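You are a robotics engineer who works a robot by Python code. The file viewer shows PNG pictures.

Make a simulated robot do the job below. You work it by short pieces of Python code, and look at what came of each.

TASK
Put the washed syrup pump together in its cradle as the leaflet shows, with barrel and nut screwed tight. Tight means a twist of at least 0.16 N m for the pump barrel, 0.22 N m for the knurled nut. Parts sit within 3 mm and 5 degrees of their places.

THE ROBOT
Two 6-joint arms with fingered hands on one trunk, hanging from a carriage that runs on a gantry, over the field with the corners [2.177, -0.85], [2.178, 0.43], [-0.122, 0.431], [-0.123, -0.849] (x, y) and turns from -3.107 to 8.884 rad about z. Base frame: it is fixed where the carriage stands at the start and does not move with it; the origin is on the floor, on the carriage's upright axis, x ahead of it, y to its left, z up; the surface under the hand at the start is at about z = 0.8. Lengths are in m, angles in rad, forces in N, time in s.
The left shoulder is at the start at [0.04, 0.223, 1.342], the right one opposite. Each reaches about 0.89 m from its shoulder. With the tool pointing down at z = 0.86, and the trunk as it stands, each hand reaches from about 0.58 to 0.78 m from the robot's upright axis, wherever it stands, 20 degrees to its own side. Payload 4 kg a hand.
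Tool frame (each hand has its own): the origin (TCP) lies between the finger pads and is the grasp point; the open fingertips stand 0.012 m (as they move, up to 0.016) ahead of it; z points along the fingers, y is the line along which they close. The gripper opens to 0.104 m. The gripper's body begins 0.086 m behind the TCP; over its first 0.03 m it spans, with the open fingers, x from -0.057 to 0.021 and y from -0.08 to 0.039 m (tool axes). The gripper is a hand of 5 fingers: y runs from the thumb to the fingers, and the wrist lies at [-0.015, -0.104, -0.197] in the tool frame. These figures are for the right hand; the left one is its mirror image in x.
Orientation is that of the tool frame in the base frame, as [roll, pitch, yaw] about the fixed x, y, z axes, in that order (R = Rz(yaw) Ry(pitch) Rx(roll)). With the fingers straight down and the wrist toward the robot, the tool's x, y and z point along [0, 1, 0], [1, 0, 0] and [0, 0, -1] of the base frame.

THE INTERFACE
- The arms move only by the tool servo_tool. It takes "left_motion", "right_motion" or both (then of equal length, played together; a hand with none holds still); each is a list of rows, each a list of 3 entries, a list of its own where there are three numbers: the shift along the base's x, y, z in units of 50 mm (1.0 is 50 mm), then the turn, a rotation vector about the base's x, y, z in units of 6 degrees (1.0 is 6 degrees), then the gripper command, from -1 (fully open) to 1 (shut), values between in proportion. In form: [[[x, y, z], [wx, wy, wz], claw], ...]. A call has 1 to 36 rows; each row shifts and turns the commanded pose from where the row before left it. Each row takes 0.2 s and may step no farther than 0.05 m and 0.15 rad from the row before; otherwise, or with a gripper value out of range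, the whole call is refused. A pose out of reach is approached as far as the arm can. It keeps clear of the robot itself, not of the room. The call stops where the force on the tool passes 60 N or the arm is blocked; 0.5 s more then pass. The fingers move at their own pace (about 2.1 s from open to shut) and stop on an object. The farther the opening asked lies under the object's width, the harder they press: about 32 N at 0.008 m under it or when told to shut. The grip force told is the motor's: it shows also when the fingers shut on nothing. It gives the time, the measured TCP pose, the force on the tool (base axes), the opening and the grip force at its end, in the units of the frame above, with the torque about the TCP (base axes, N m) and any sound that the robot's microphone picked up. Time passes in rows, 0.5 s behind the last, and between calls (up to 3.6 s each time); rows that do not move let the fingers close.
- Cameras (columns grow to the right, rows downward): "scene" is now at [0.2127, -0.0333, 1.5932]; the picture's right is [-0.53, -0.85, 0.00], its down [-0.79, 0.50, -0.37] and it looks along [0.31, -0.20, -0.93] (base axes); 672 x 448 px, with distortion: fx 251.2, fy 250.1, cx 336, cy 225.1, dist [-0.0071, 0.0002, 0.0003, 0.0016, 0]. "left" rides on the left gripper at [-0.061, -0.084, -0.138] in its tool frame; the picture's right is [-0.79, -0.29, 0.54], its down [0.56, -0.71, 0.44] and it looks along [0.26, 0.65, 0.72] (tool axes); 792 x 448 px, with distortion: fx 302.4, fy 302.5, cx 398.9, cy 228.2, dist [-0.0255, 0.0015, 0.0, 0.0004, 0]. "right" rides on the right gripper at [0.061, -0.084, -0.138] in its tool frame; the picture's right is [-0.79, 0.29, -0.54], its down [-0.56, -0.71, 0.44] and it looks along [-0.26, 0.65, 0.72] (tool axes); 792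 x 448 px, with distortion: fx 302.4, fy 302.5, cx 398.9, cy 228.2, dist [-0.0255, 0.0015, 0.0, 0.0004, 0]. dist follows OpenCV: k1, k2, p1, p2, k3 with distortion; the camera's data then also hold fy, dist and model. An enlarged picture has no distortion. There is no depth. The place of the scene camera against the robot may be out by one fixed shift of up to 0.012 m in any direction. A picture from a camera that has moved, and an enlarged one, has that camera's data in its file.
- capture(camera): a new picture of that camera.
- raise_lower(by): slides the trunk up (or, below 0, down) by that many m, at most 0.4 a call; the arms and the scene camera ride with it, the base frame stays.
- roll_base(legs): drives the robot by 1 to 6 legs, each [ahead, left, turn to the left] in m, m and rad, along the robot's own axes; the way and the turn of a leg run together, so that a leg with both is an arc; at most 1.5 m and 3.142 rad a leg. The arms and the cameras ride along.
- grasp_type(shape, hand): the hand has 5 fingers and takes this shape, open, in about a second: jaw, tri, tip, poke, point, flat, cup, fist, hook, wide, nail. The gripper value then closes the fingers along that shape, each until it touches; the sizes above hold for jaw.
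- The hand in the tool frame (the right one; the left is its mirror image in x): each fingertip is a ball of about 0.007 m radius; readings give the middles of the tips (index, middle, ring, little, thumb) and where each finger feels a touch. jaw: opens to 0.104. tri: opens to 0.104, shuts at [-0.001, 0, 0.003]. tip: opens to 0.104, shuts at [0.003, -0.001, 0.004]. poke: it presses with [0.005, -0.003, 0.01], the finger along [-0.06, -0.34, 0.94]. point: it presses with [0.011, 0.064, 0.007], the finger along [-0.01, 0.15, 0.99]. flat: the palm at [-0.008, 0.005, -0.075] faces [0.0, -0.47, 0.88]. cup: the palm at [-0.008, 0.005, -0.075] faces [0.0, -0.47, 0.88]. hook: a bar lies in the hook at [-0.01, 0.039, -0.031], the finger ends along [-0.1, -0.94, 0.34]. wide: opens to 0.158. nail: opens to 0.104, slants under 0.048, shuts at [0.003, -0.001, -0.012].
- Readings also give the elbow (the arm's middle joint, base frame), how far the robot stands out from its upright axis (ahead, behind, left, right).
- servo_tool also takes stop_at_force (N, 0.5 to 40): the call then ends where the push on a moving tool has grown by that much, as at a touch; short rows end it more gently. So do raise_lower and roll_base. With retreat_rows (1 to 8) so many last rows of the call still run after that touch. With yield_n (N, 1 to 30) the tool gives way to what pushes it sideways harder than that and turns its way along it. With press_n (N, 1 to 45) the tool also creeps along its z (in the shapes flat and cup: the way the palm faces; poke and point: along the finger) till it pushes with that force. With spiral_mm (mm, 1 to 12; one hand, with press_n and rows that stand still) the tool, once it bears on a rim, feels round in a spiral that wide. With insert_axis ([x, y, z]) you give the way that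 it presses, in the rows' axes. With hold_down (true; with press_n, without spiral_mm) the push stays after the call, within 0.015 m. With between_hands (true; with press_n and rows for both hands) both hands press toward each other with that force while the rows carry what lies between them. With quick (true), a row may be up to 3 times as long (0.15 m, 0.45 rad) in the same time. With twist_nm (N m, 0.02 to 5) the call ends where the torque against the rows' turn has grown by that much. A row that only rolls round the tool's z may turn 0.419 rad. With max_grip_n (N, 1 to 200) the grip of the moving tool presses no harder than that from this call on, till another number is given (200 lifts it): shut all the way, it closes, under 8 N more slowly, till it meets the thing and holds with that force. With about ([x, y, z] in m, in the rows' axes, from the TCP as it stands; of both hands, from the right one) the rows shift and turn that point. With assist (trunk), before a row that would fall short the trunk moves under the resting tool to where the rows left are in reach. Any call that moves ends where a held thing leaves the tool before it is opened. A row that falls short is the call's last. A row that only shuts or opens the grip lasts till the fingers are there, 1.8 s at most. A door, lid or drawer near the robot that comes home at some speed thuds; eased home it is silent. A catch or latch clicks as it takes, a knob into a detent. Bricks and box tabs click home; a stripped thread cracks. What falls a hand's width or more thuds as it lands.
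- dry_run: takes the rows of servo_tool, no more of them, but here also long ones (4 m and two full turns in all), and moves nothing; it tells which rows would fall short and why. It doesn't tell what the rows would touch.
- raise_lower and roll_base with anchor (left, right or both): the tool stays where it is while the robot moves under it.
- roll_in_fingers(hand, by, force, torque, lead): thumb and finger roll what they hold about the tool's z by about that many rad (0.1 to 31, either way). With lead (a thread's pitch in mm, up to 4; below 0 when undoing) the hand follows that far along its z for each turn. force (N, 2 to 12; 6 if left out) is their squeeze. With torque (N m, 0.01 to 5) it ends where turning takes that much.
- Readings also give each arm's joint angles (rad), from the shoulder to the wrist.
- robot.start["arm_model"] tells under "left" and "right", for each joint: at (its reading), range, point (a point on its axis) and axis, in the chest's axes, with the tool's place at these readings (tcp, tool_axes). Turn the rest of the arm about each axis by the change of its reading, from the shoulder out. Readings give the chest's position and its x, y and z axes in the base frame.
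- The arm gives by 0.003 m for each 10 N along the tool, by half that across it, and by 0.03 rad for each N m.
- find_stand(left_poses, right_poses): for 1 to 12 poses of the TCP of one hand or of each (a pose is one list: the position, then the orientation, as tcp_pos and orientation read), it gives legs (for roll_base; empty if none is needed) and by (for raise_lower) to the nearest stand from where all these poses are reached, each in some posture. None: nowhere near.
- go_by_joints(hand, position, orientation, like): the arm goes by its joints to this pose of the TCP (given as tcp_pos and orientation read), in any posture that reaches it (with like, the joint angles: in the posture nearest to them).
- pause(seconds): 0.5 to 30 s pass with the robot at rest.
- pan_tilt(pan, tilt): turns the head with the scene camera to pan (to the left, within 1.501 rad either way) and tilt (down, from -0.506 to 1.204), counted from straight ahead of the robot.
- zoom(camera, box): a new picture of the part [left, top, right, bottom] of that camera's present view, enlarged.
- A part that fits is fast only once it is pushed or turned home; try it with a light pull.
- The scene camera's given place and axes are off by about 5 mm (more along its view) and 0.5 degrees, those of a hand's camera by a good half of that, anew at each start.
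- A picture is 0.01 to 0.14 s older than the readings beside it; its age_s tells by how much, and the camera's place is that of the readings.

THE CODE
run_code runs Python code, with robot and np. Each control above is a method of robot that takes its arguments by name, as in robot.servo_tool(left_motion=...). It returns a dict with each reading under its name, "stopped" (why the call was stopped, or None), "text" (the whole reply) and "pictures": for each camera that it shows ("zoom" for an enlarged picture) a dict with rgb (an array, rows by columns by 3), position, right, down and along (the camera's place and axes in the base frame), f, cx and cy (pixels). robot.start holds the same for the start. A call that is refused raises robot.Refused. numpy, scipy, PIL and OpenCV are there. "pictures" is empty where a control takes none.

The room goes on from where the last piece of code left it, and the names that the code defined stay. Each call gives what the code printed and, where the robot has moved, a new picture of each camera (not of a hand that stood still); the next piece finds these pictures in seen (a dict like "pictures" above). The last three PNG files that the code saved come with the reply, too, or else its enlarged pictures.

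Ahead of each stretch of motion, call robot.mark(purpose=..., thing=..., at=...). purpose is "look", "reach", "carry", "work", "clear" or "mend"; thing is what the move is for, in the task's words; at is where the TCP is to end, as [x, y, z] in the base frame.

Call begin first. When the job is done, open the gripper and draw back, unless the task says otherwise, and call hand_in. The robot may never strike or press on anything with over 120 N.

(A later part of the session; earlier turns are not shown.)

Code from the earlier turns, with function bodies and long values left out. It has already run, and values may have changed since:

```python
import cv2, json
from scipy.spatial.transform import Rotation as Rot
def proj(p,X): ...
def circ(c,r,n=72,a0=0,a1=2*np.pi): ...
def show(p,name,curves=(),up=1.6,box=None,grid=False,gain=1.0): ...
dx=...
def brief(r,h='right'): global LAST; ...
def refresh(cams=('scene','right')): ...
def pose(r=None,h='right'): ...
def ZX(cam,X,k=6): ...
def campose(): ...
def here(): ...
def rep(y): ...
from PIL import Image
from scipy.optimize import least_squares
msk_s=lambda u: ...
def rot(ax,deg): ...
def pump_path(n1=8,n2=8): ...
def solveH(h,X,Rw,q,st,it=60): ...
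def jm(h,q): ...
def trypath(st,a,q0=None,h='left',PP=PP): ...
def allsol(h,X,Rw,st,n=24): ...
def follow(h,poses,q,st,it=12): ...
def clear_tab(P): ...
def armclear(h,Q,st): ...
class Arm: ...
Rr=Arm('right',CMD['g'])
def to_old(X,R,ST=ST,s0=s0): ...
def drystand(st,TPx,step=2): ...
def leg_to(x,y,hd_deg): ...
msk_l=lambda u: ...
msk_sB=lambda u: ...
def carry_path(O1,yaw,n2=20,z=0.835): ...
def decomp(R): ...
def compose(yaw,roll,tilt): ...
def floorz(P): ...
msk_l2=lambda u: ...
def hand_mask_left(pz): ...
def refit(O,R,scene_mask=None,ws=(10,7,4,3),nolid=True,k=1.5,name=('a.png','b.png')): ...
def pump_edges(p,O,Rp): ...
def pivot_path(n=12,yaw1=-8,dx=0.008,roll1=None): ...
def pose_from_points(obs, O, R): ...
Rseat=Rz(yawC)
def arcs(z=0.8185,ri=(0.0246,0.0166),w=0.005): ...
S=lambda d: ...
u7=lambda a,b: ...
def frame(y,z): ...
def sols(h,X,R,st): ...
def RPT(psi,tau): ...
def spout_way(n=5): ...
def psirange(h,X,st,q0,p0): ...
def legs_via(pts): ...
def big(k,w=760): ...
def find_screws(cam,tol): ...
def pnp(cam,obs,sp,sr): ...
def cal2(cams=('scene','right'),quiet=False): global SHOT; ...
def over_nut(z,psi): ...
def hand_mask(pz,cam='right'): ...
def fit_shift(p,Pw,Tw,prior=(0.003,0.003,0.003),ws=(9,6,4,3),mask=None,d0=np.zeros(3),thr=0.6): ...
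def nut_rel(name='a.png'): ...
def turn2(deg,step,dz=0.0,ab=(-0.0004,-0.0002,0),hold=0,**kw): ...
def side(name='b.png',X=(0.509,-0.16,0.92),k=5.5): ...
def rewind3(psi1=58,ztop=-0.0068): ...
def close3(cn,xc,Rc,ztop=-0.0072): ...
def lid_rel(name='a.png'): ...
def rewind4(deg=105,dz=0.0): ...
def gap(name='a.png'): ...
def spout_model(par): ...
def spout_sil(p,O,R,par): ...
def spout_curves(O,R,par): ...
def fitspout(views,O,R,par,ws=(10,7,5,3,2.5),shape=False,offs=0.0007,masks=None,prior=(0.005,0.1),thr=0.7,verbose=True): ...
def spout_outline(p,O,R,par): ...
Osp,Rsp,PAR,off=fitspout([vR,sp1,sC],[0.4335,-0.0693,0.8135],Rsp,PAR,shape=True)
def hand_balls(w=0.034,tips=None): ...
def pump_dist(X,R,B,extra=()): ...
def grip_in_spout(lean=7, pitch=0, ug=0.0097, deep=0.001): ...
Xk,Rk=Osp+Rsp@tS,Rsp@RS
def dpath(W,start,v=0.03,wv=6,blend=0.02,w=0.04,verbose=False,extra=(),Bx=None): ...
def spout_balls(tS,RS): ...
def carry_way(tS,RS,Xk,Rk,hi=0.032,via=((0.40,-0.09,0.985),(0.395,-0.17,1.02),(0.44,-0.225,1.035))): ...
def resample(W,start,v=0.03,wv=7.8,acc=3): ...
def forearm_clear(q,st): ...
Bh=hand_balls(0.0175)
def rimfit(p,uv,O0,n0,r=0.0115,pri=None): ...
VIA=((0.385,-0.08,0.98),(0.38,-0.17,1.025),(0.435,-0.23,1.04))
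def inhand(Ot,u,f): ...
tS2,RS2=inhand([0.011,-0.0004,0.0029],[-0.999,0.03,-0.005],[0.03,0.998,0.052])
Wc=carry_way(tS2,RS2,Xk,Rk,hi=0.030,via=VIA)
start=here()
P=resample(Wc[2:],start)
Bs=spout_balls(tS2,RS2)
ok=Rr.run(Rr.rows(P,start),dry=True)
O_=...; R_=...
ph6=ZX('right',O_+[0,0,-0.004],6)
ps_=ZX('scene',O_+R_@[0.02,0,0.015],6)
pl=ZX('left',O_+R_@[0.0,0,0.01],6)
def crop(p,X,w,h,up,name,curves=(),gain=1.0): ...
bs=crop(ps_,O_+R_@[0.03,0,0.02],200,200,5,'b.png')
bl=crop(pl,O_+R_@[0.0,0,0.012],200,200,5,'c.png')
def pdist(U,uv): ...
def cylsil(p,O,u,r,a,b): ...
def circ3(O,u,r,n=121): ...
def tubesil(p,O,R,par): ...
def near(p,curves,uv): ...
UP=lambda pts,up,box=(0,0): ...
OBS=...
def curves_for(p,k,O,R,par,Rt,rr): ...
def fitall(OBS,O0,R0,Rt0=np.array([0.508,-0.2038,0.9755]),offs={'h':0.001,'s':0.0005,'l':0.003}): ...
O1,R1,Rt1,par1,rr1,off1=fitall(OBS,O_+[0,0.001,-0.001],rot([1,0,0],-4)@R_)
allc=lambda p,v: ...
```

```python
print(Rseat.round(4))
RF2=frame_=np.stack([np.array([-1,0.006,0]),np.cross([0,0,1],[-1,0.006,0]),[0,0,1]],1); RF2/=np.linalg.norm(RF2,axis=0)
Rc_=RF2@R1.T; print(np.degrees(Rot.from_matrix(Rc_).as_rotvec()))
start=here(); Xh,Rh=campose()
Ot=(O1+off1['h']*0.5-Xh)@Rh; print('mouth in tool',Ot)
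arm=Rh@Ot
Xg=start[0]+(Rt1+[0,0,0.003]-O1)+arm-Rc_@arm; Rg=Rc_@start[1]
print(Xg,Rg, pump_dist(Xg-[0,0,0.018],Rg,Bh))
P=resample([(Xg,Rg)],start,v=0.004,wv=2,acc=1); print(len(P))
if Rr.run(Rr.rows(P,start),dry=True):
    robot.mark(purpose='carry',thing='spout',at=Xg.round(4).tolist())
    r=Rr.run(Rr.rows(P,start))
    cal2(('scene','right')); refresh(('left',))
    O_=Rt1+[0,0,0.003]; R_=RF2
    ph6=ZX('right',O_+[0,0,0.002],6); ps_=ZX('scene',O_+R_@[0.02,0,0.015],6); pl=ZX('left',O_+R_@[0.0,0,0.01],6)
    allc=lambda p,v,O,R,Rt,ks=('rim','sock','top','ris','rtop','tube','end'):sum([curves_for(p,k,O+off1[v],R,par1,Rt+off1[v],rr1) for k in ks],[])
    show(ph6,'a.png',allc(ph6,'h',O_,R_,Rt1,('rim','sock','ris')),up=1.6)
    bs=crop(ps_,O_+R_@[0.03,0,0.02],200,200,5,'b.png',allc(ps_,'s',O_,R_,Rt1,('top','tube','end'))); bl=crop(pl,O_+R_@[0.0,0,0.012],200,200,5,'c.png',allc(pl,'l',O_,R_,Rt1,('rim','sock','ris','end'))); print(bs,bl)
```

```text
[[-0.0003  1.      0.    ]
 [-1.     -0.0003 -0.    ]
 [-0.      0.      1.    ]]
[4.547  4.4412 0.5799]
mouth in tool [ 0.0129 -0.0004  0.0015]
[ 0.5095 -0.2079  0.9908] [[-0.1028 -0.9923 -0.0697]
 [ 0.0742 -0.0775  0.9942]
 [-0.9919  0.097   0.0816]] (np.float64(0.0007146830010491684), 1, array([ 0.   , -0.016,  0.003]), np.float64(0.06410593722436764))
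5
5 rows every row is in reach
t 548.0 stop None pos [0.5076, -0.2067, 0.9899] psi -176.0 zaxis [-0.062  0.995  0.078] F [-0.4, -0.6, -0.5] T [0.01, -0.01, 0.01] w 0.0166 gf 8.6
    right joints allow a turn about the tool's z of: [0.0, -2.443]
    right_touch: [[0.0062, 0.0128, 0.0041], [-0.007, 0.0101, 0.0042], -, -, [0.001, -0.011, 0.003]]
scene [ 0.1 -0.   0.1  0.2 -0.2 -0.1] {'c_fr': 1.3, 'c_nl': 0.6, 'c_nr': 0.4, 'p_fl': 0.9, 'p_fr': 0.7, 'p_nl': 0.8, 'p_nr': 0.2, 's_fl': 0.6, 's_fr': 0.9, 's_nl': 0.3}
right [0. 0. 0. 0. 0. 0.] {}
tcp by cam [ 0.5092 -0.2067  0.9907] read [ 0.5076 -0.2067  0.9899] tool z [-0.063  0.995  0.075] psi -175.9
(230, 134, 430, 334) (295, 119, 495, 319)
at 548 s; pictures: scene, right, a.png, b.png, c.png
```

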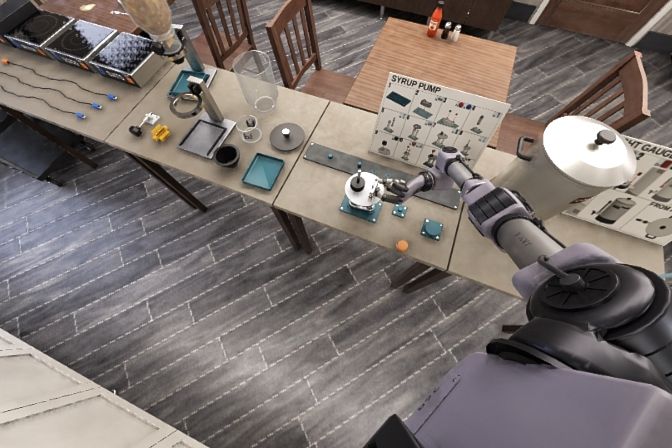

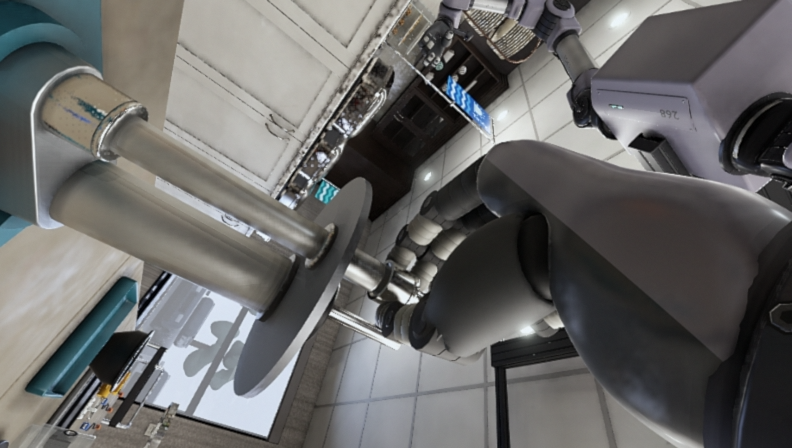

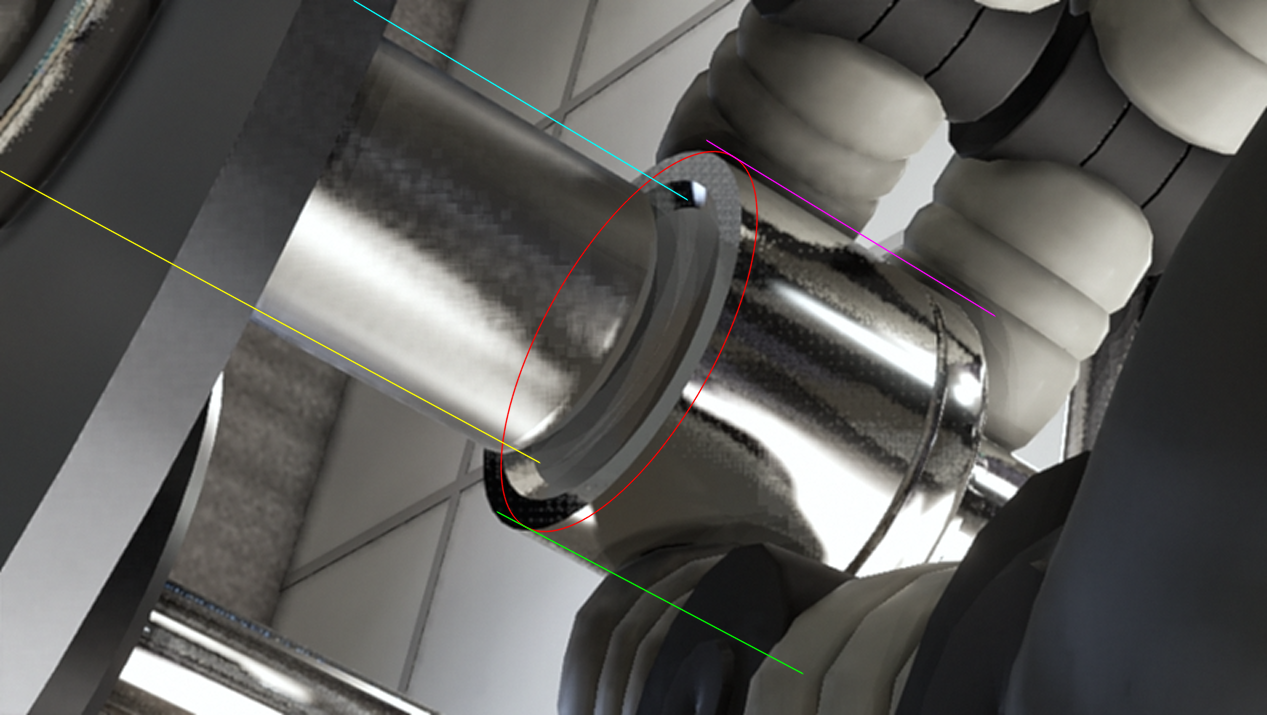

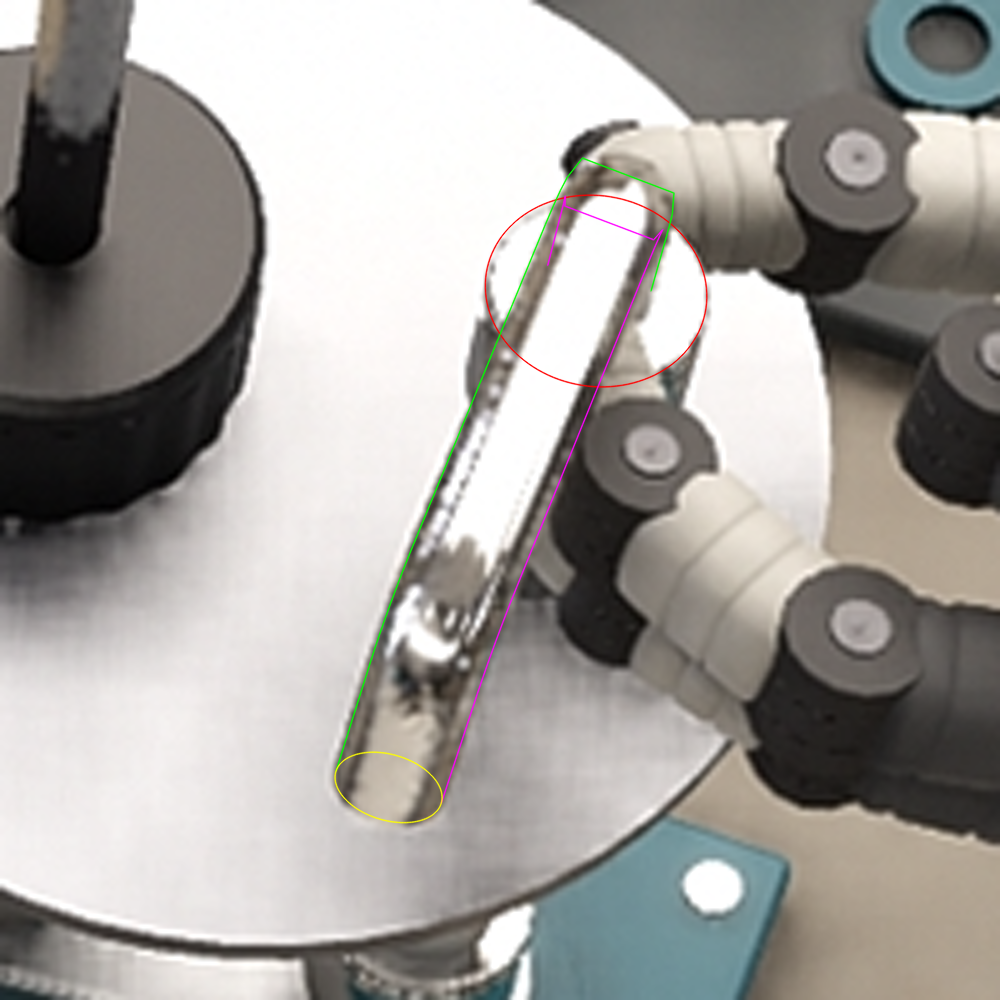

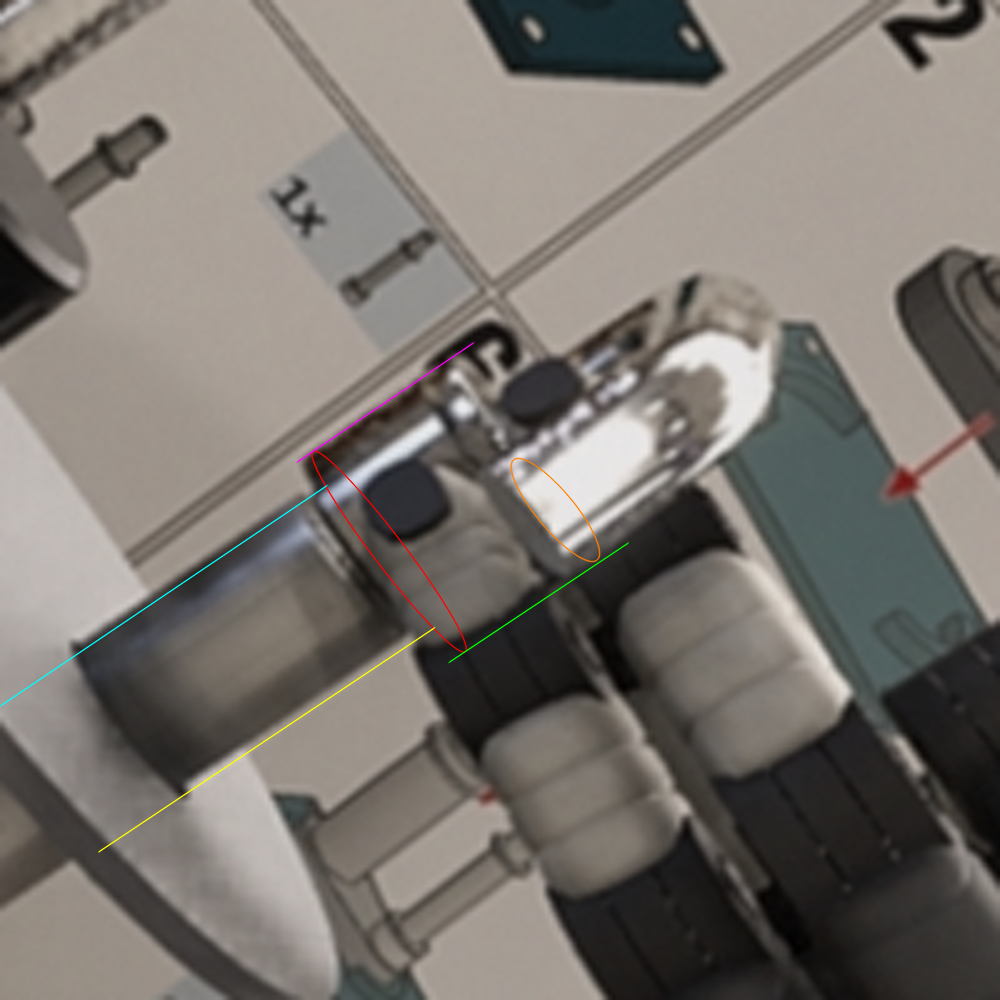

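```python
OBS={'h':(ph6,dict(rim=UP([(703,151),(672,158),(645,178),(726,160),(739,187),(741,230),(732,285),(711,342),(680,400),(641,453),(597,497),(556,523),(523,530),(495,514),(484,480),(485,455)],1.6),
     sock=UP([(760,181),(810,213),(856,243),(900,270),(540,537),(600,573)],1.6),ris=UP([(385,42),(500,108),(640,188),(255,320),(350,373),(490,447)],1.6),rtop=UP([(650,265),(635,320),(608,365),(570,405)],1.6))),
 's':(ps_,dict(tube=UP([(540,230),(500,325),(460,420),(420,520),(380,620),(340,750),(625,320),(585,415),(500,610),(470,700),(447,785)],5,bs),end=UP([(385,822)],5,bs),top=UP([(487,285),(705,295)],5,bs))),
 'l':(pl,dict(ris=UP([(85,648),(200,572),(300,503),(195,790),(300,715),(395,640)],5,bl),sock=UP([(305,462),(370,418),(440,370)],5,bl),rim=UP([(308,470),(322,505),(360,565)],5,bl),rtop=UP([(318,520),(345,560)],5,bl),tube=UP([(600,345),(660,302),(620,540),(700,478)],5,bl)))}
PAR[[0,2,5]]=par1[[0,2,5]]
O2,R2,Rt2,par2,rr2,off2=fitall(OBS,O_-[0,0,0.001],RF2,Rt1,offs={'h':0.002,'s':0.0005,'l':0.003})
ac=lambda p,v,ks:sum([curves_for(p,k,O2+off2[v],R2,par2,Rt2+off2[v],rr2) for k in ks],[])
show(ph6,'a.png',ac(ph6,'h',('rim','sock','ris','rtop')),up=1.6)
show(pl,'c.png',ac(pl,'l',('rim','sock','ris','rtop','end')),up=5,box=bl)
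```

```text
O [ 0.5079 -0.2049  0.9772] riser [ 0.5078 -0.2041  0.975 ] O-riser mm [ 0.09 -0.81  2.2 ] +- [0.14 0.19 0.12]
u [0.003 0.013 1.   ] f [-1.     0.014  0.003] sd deg [0.19 0.23 0.17] par [0.0118 0.018  0.0056 0.0437 0.0111 0.0586 1.1257 0.0215] rr 0.0083 {'h': array([ 0.7, -0.8,  0.3]), 's': array([-0.2,  0.1, -0.1]), 'l': array([ 0.2,  2.3, -0.6])}
{'hrim': array([ 0.05, -0.02, -0.25,  0.08, -0.05, -0.09,  0.01,  0.03,  0.04, -0.  , -0.01, -0.  ,  0.06,  0.09,  0.06, -0.03]), 'hsock': array([ 0.05,  0.01, -0.05, -0.03,  0.23,  0.05]), 'hris': array([-0.11,  0.  ,  0.16,  0.02, -0.07,  0.  ]), 'hrtop': array([-0.  ,  0.14, -0.01, -0.33]), 'stube': array([-0.2 , -0.18, -0.16,  0.08,  0.02,  0.09,  0.22,  0.17, -0.25, -0.04,  0.39]), 'send': array([0.03]), 'stop': array([0.1 , 0.24]), 'lris': array([ 0.04, -0.11,  0.04, -0.51, -0.04,  1.06]), 'lsock': array([0.26, 0.14, 0.06]), 'lrim': array([ 0.2 , -0.19, -0.54]), 'lrtop': array([0.09, 0.24]), 'ltube': array([-0.5 , -0.23,  0.02, -0.2 ])}
at 548 s; pictures: a.png, c.png
```

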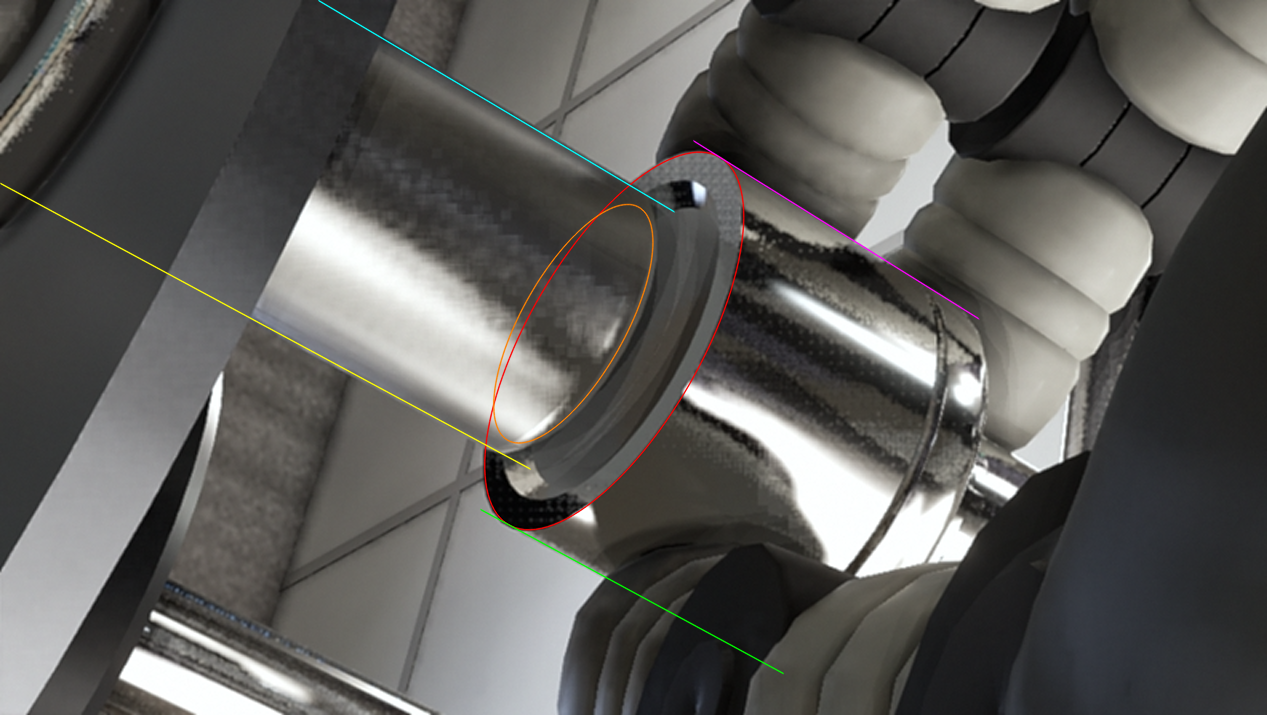

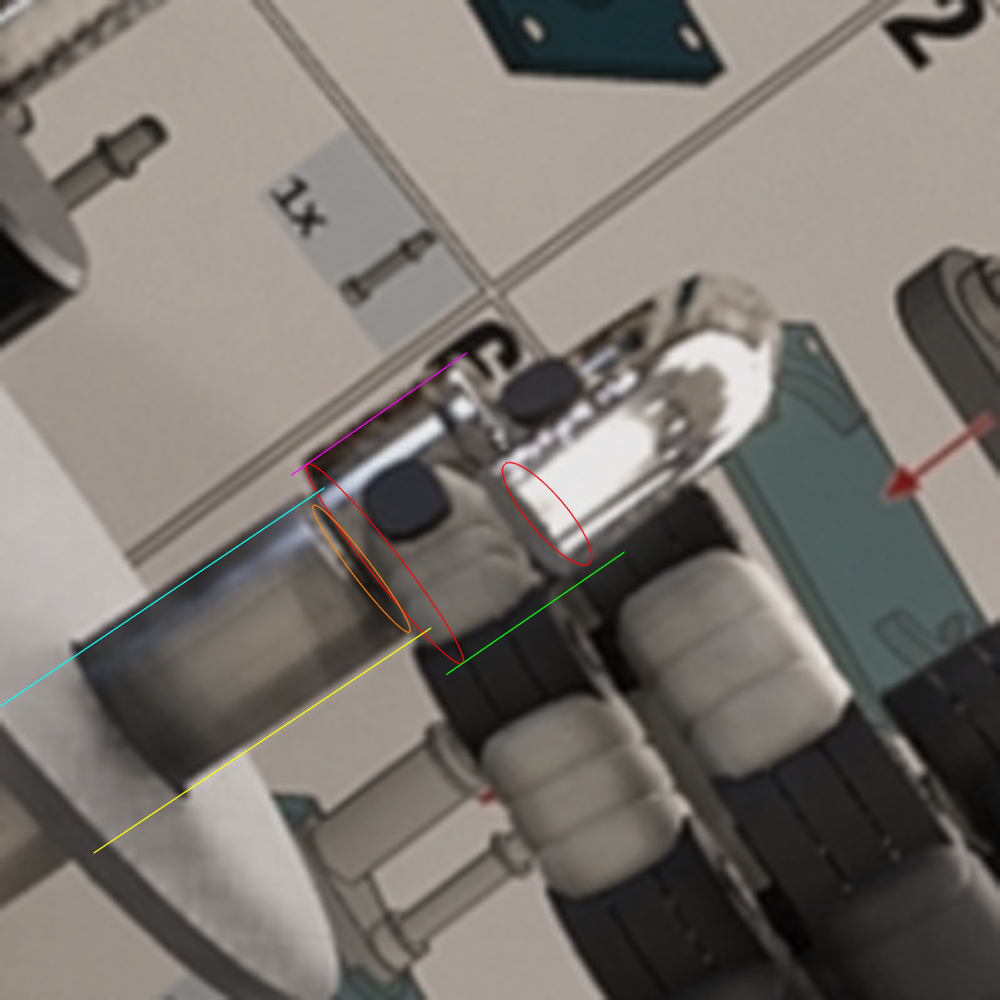

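```python
x0=campose()[0]; xr0=pose()[0]
robot.mark(purpose='carry',thing='spout',at=(x0+[0,0.0006,-0.0172]).round(4).tolist())
g=Rr.g
rows=[[S([0,0.0006,-0.0012]),[0,0,0],g]]+[[S([0,0,-0.002]),[0,0,0],g]]*8
r=Rr.run(rows,stop_at_force=4)
cal2(('scene','right')); refresh(('left',))
dx=campose()[0]-x0; print('moved',dx,pose()[0]-xr0)
O_=Rt2+[0,0,0.0022+dx[2]]; R_=RF2
def look3(O_,R_,Rt=Rt2):
    global ph6,ps_,pl,bs,bl
    ph6=ZX('right',O_+[0,0,0.002],6); ps_=ZX('scene',O_+R_@[0.02,0,0.015],6); pl=ZX('left',O_+R_@[0.0,0,0.01],6)
    ac=lambda p,v,ks:sum([curves_for(p,k,O_+off2[v],R_,par2,Rt+off2[v],rr2) for k in ks],[])
    show(ph6,'a.png',ac(ph6,'h',('rim','sock','ris')),up=1.6)
    bs=crop(ps_,O_+R_@[0.03,0,0.02],200,200,5,'b.png',ac(ps_,'s',('top','tube','end'))); bl=crop(pl,O_+R_@[0.0,0,0.012],200,200,5,'c.png',ac(pl,'l',('rim','sock','ris','end'))); print(bs,bl)
look3(O_,R_)
```

```text
Traceback (most recent call last):
  File "code256", line 6, in <module>
    r=Rr.run(rows,stop_at_force=4)
  File "code175", line 30, in run
    assert ok,t
           ^^
AssertionError: right hand would fall short: row 5, 7 (row 5: the arm is stretched; short by 0.004 m and 0.0 rad; the last pose is in reach with the trunk moved by -0.1 m; with assist the robot looks for a place from which the rows are in reach)
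right fingertips at the last pose, as now bent (base frame): [[0.492, -0.203, 0.967], [0.495, -0.204, 0.984], [0.521, -0.274, 0.993], [0.525, -0.28, 1.008], [0.524, -0.203, 0.971]]
at 548 s; pictures: scene
```

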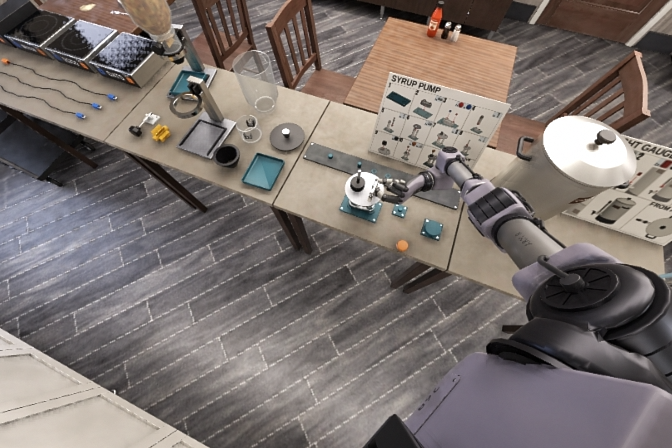

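```python
print(r['right_joint angles'], r['right_elbow'], r['chest position'], r['trunk travel left (down, up)'] if 'trunk travel left (down, up)' in r else [k for k in r])
print([ (j['range']) for j in robot.start['arm_model']['right']['joints']] if 'joints' in robot.start['arm_model']['right'] else robot.start['arm_model']['right'])
for d in ([0,0.0006,-0.005],[0,-0.03,0],[0,-0.04,0.02],[0,-0.04,0.04],[-0.01,-0.04,0.0]):
    print(d,Rr.ok([[S(np.array(d)/4),[0,0,0],g]]*4)[1].split('\n')[0])
```

```text
[0.307, 0.689, 0.0, 0.548, 2.316, -1.857, 2.702] [0.4066, -0.4806, 1.2004] [-0.0566, -0.4184, 1.4428] [-0.776, 0.024]
{'at': [0.15708, 1.06308, 0.0, 2.12738, -2.2417, 1.39818, -2.65377], 'range': [[-1.15192, 2.96706], [-0.40143, 2.56563], [0.0, 0.0], [0.03491, 2.51327], [-2.86234, 2.86234], [-2.00713, 2.00713], [-3.00197, 3.00197]], 'point': [[0.04, -0.1523, 0.0], [0.04, -0.223, 0.0], [0.0479, -0.3132, -0.0496], [0.0961, -0.5237, -0.1605], [0.1927, -0.5005, -0.1321], [0.337, -0.3483, -0.0686], [0.3701, -0.3483, -0.1125]], 'axis': [[0.0, -1.0, 0.0], [-0.9877, 0.0, -0.1564], [0.0, 0.0, 0.0], [-0.1367, -0.4861, 0.8631], [0.7984, 0.4617, 0.3865], [-0.3743, 0.8834, -0.282], [0.6018, 0.0, -0.7986]], 'slides': [False, False, False, False, False, False, False], 'tcp': [0.4414, -0.3333, -0.2658], 'tool_axes': [[0.0, 1.0, 0.0], [1.0, 0.0, 0.0], [0.0, 0.0, -1.0]]}
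[0, 0.0006, -0.005] every row is in reach
[0, -0.03, 0] every row is in reach
[0, -0.04, 0.02] every row is in reach
[0, -0.04, 0.04] every row is in reach
[-0.01, -0.04, 0.0] every row is in reach
at 548 s; pictures: scene
```

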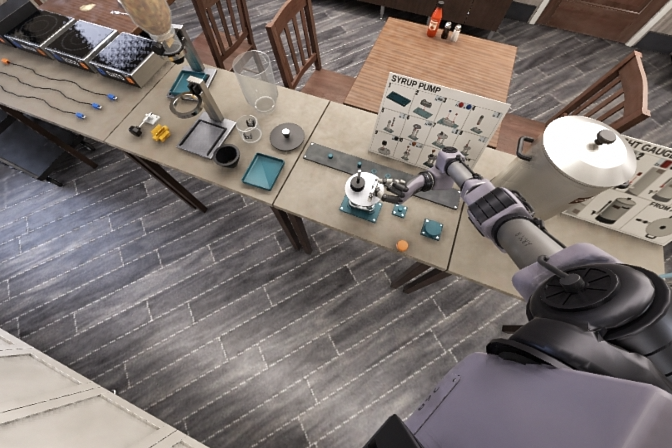

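```python
x0=campose()[0]; xr0=pose()[0]
robot.mark(purpose='carry',thing='spout',at=(x0+[0,0,-0.0172]).round(4).tolist())
r=brief(robot.raise_lower(by=-0.017,stop_at_force=4))
print(r['chest position'],r['right_joint angles'])
cal2(('scene','right')); refresh(('left',))
dx=campose()[0]-x0; print('moved',dx,pose()[0]-xr0)
O_=Rt2+[0,0,0.0022+dx[2]]; R_=RF2
def look3(O_,R_,Rt=Rt2):
    global ph6,ps_,pl,bs,bl
    ph6=ZX('right',O_+[0,0,0.002],6); ps_=ZX('scene',O_+R_@[0.02,0,0.015],6); pl=ZX('left',O_+R_@[0.0,0,0.01],6)
    ac=lambda p,v,ks:sum([curves_for(p,k,O_+off2[v],R_,par2,Rt+off2[v],rr2) for k in ks],[])
    show(ph6,'a.png',ac(ph6,'h',('rim','sock','ris')),up=1.6)
    bs=crop(ps_,O_+R_@[0.03,0,0.02],200,200,5,'b.png',ac(ps_,'s',('top','tube','end'))); bl=crop(pl,O_+R_@[0.0,0,0.012],200,200,5,'c.png',ac(pl,'l',('rim','sock','ris','end'))); print(bs,bl)
look3(O_,R_)
```

```text
t 549.7 stop None pos [0.5082, -0.2059, 0.9749] psi -175.9 zaxis [-0.064  0.995  0.078] F [-1.0, -0.1, 2.1] T [-0.01, 0.0, 0.0] w 0.0166 gf 8.7
    heard: snap
    right_touch: [[0.0063, 0.0116, 0.004], [-0.0064, 0.0109, 0.0035], -, -, [0.001, -0.0111, 0.0025]]
[-0.0552, -0.4182, 1.4272] [0.318, 0.686, 0.0, 0.534, 2.307, -1.864, 2.697]
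scene [-0.1 -0.1 -0.   0.  -0.  -0.2] {'c_fr': 0.7, 'c_nl': 0.6, 'c_nr': 0.4, 'p_fr': 0.5, 'p_nl': 1.0, 'p_nr': 0.3, 's_fl': 0.6, 's_nl': 0.6}
right [0. 0. 0. 0. 0. 0.] {}
tcp by cam [ 0.5092 -0.2064  0.9742] read [ 0.5082 -0.2059  0.9749] tool z [-0.064  0.995  0.077] psi -175.9
moved [-0.0001  0.0003 -0.0165] [ 0.0006  0.0008 -0.015 ]
(230, 134, 430, 334) (295, 119, 495, 319)
at 550 s; pictures: scene, right, left, a.png, b.png, c.png
```

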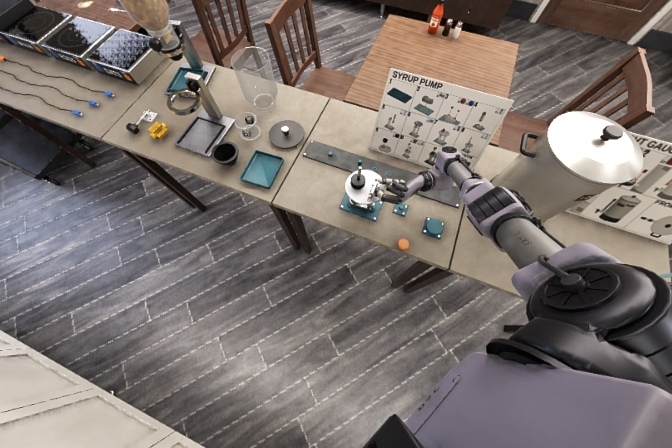

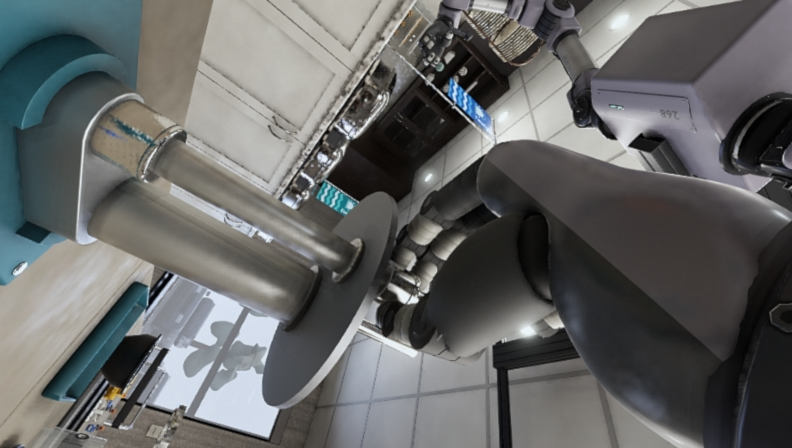

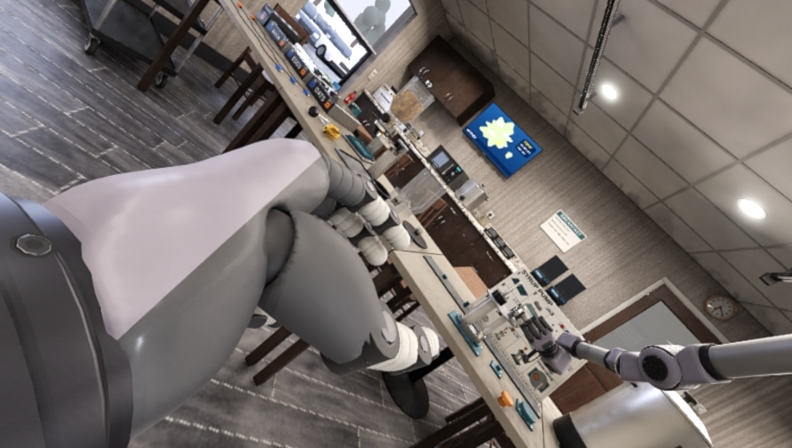

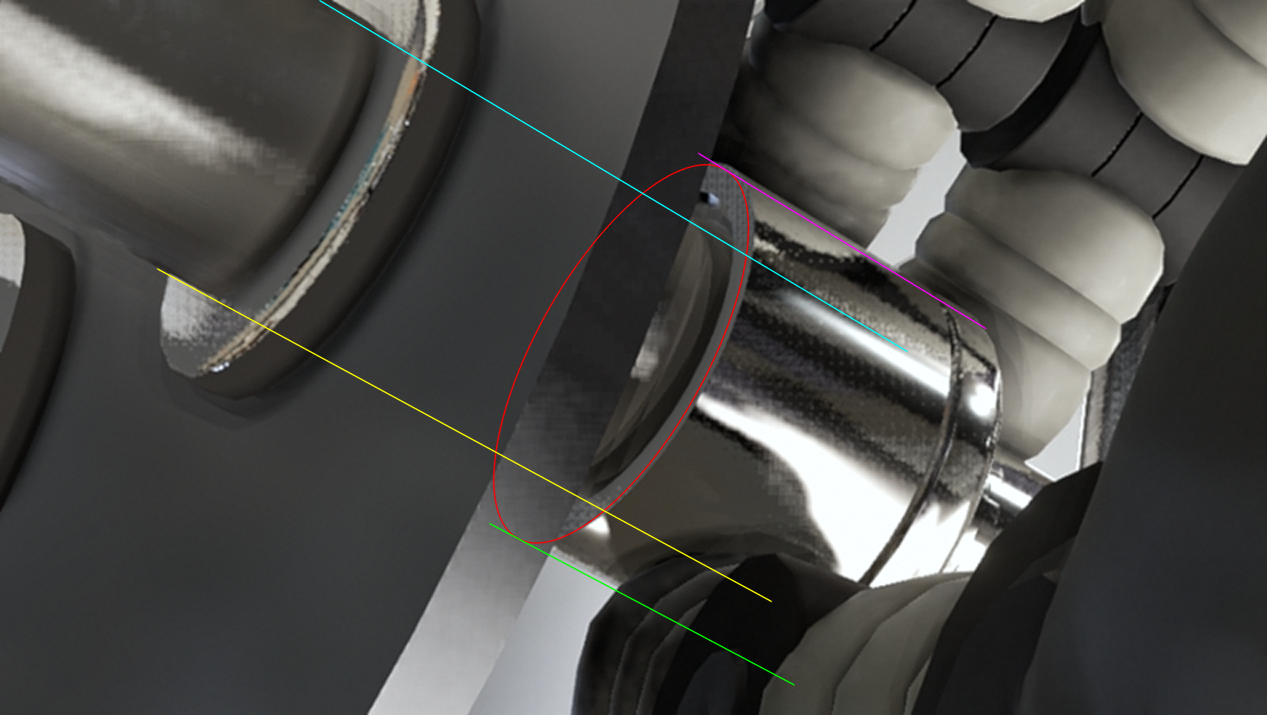

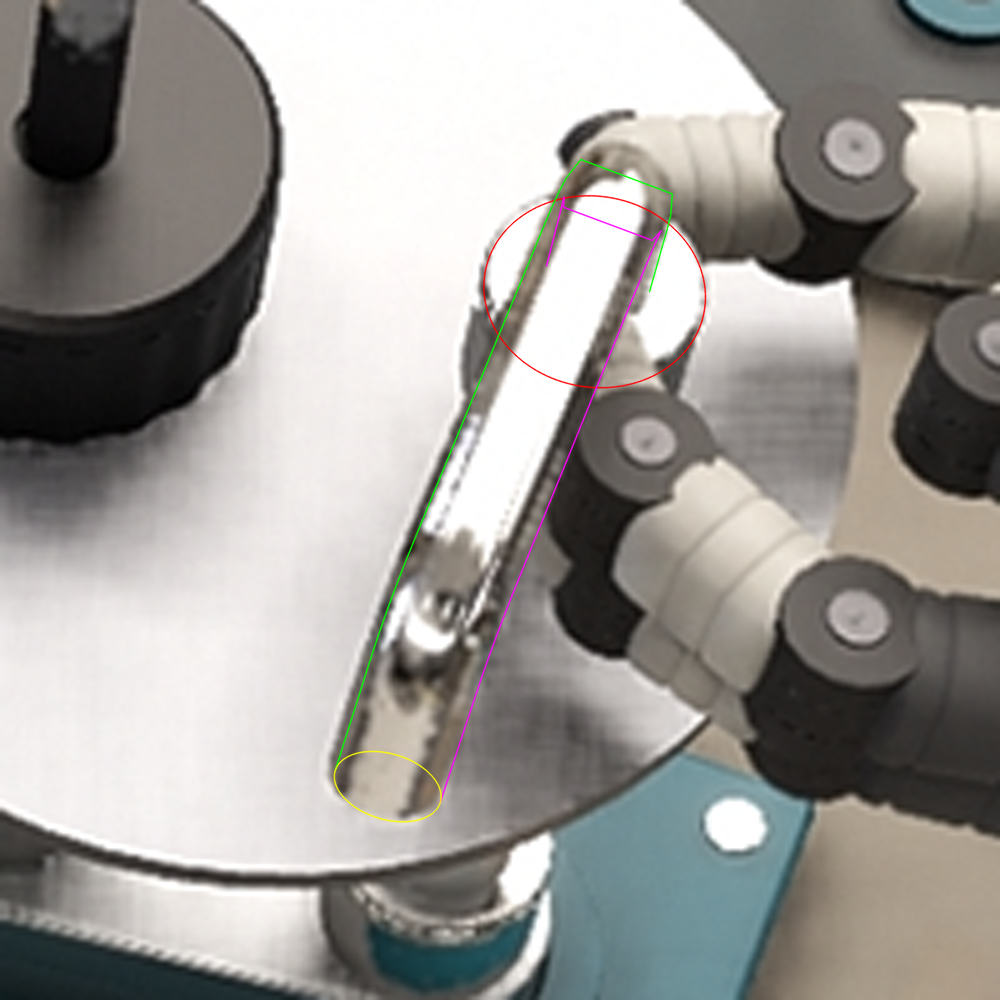

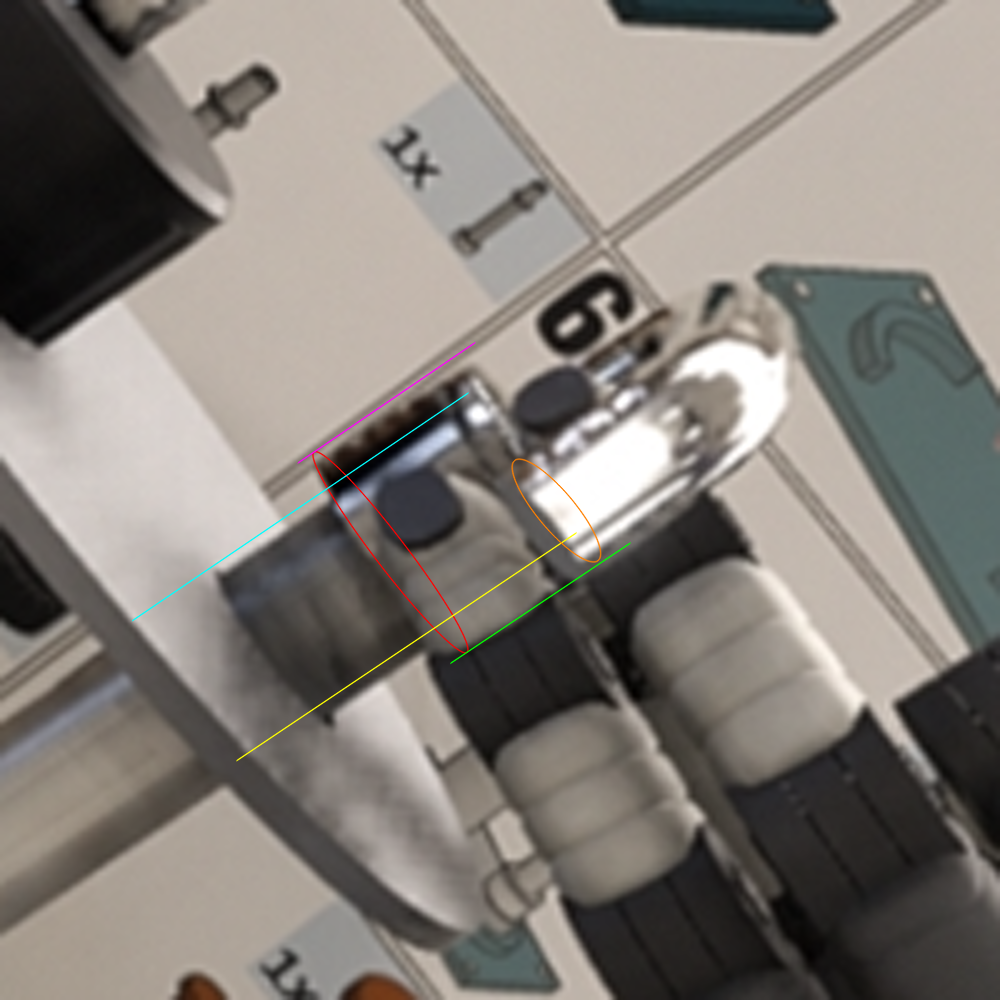

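```python
x1=campose()[0]
robot.mark(purpose='work',thing='spout',at=(x1+[0,0,0.002]).round(4).tolist())
r=Rr.nudge([0,0,0.002],n=2,hold=3)
print([ (k,v) for k,v in r.items() if 'mean' in k])
cal2(('scene','right')); refresh(('left',))
print('moved',campose()[0]-x1)
look3(O_,R_)
```

```text
t 550.8 stop None pos [0.5076, -0.2076, 0.9739] psi -176.0 zaxis [-0.061  0.995  0.074] F [0.0, 2.2, -2.8] T [-0.02, -0.02, -0.06] w 0.0167 gf 9.4
    right joints allow a turn about the tool's z of: [0.0, -2.269]
    right_mean force: [-0.37, 0.89, -1.45]
    right_touch: [[0.0063, 0.0117, 0.004], [-0.0072, 0.0097, 0.0035], -, -, [0.0006, -0.0112, 0.0032]]
[('left_mean force', [0.03, -0.15, 0.06]), ('right_mean force', [-0.37, 0.89, -1.45])]
scene [-0.1 -0.  -0.2 -0.   0.1 -0.4] {'c_fr': 1.2, 'c_nl': 0.7, 'c_nr': 0.8, 'p_nl': 0.0, 'p_nr': 0.2, 's_fl': 0.5, 's_nl': 0.4}
right [0. 0. 0. 0. 0. 0.] {}
tcp by cam [ 0.5095 -0.2069  0.9736] read [ 0.5076 -0.2076  0.9739] tool z [-0.063  0.995  0.073] psi -175.9
moved [ 0.0004 -0.0005 -0.0005]
(230, 134, 430, 334) (295, 119, 495, 319)
at 551 s; pictures: scene, a.png, b.png, c.png
```

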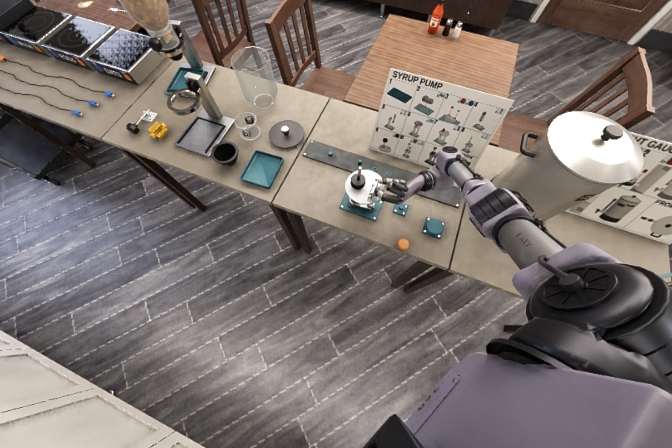

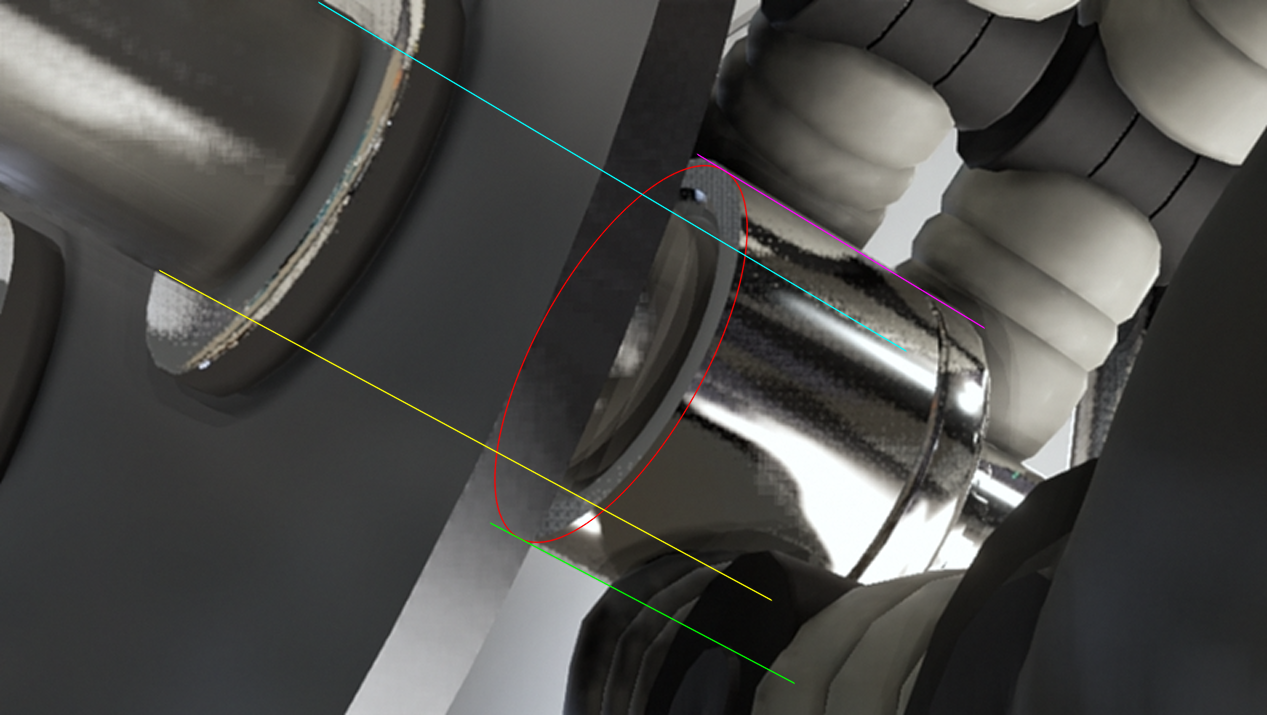

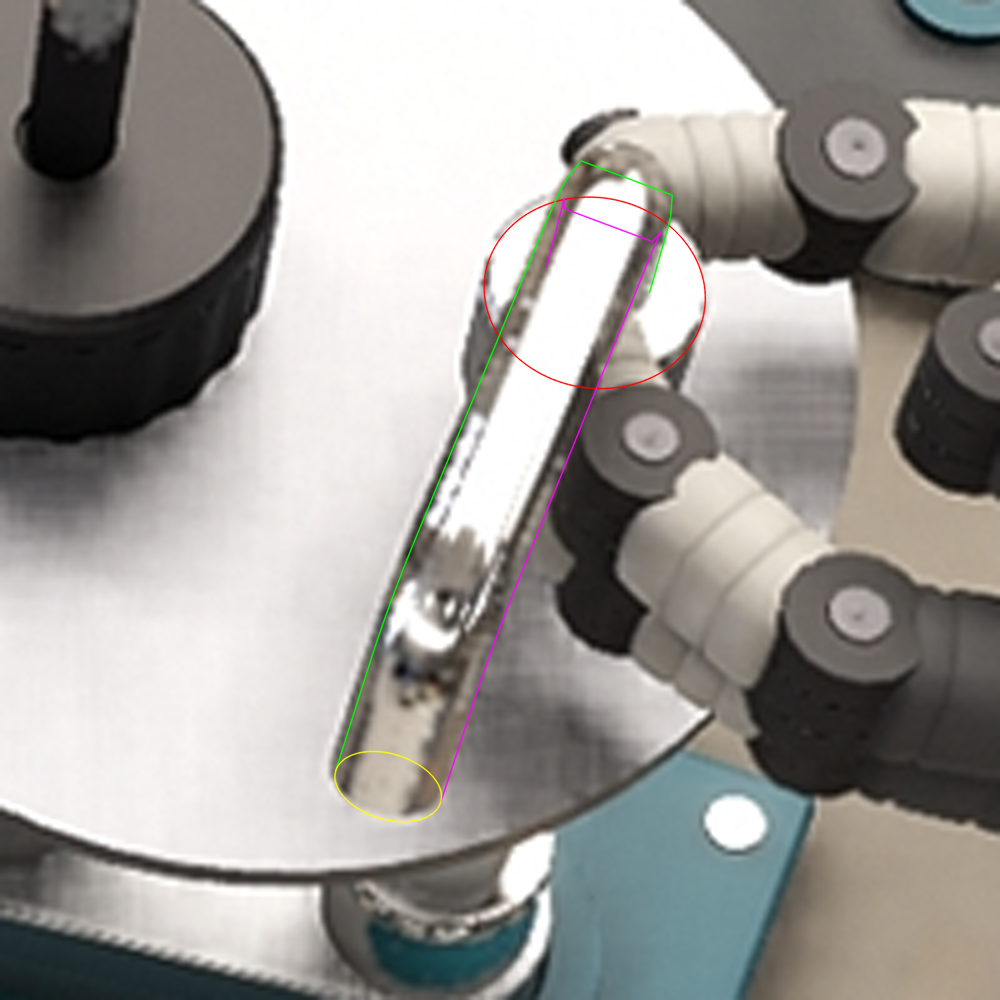

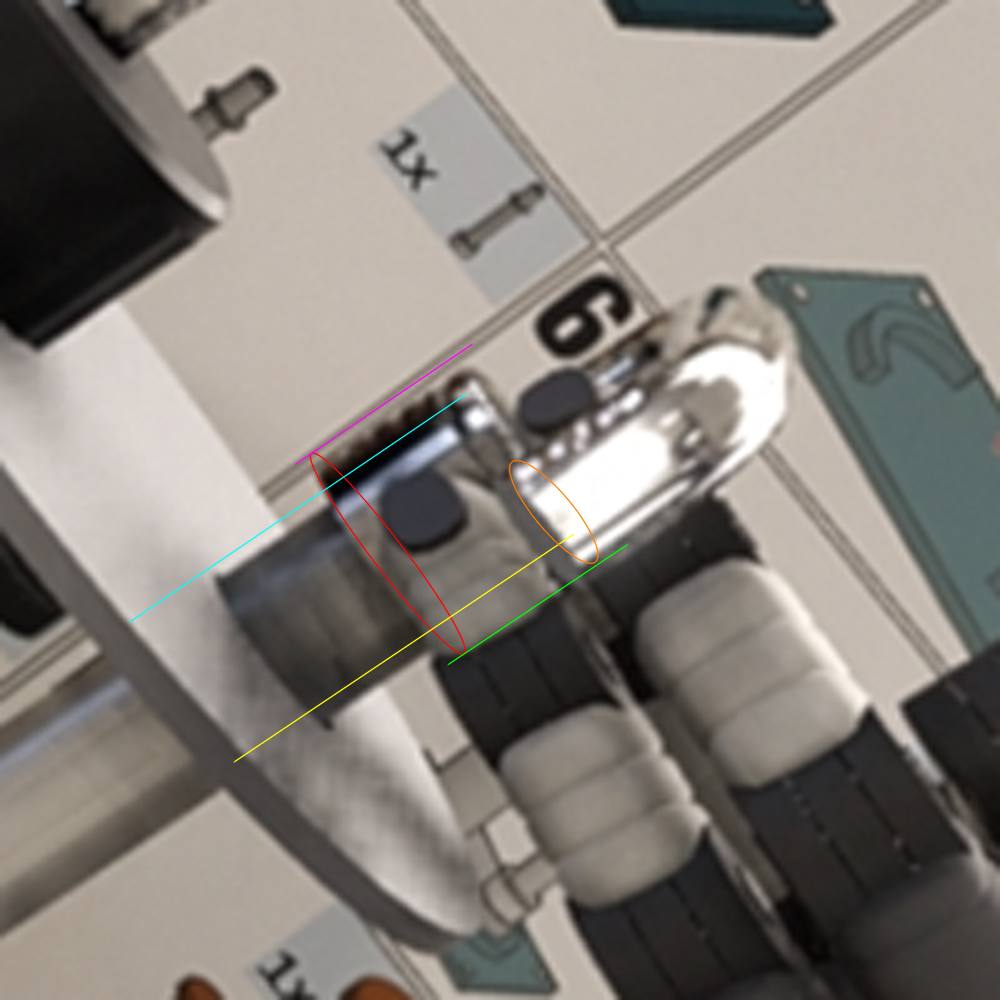

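```python
K0=np.array([0.410,-0.364,0.815])
pks=ZX('scene',K0,6); pkl=ZX('left',K0,6)
bks=crop(pks,K0,120,120,8,'a.png'); bkl=crop(pkl,K0,140,140,7,'b.png'); print(bks,bkl)
raw=robot.zoom(camera='scene',box=[400,125,512,185])['pictures']['zoom']; Image.fromarray(cv2.resize(np.asarray(raw['rgb']),None,fx=2,fy=2,interpolation=cv2.INTER_CUBIC)).save('c.png')
```

```text
(275, 164, 395, 284) (322, 150, 462, 290)
at 551 s; pictures: a.png, b.png, c.png
```

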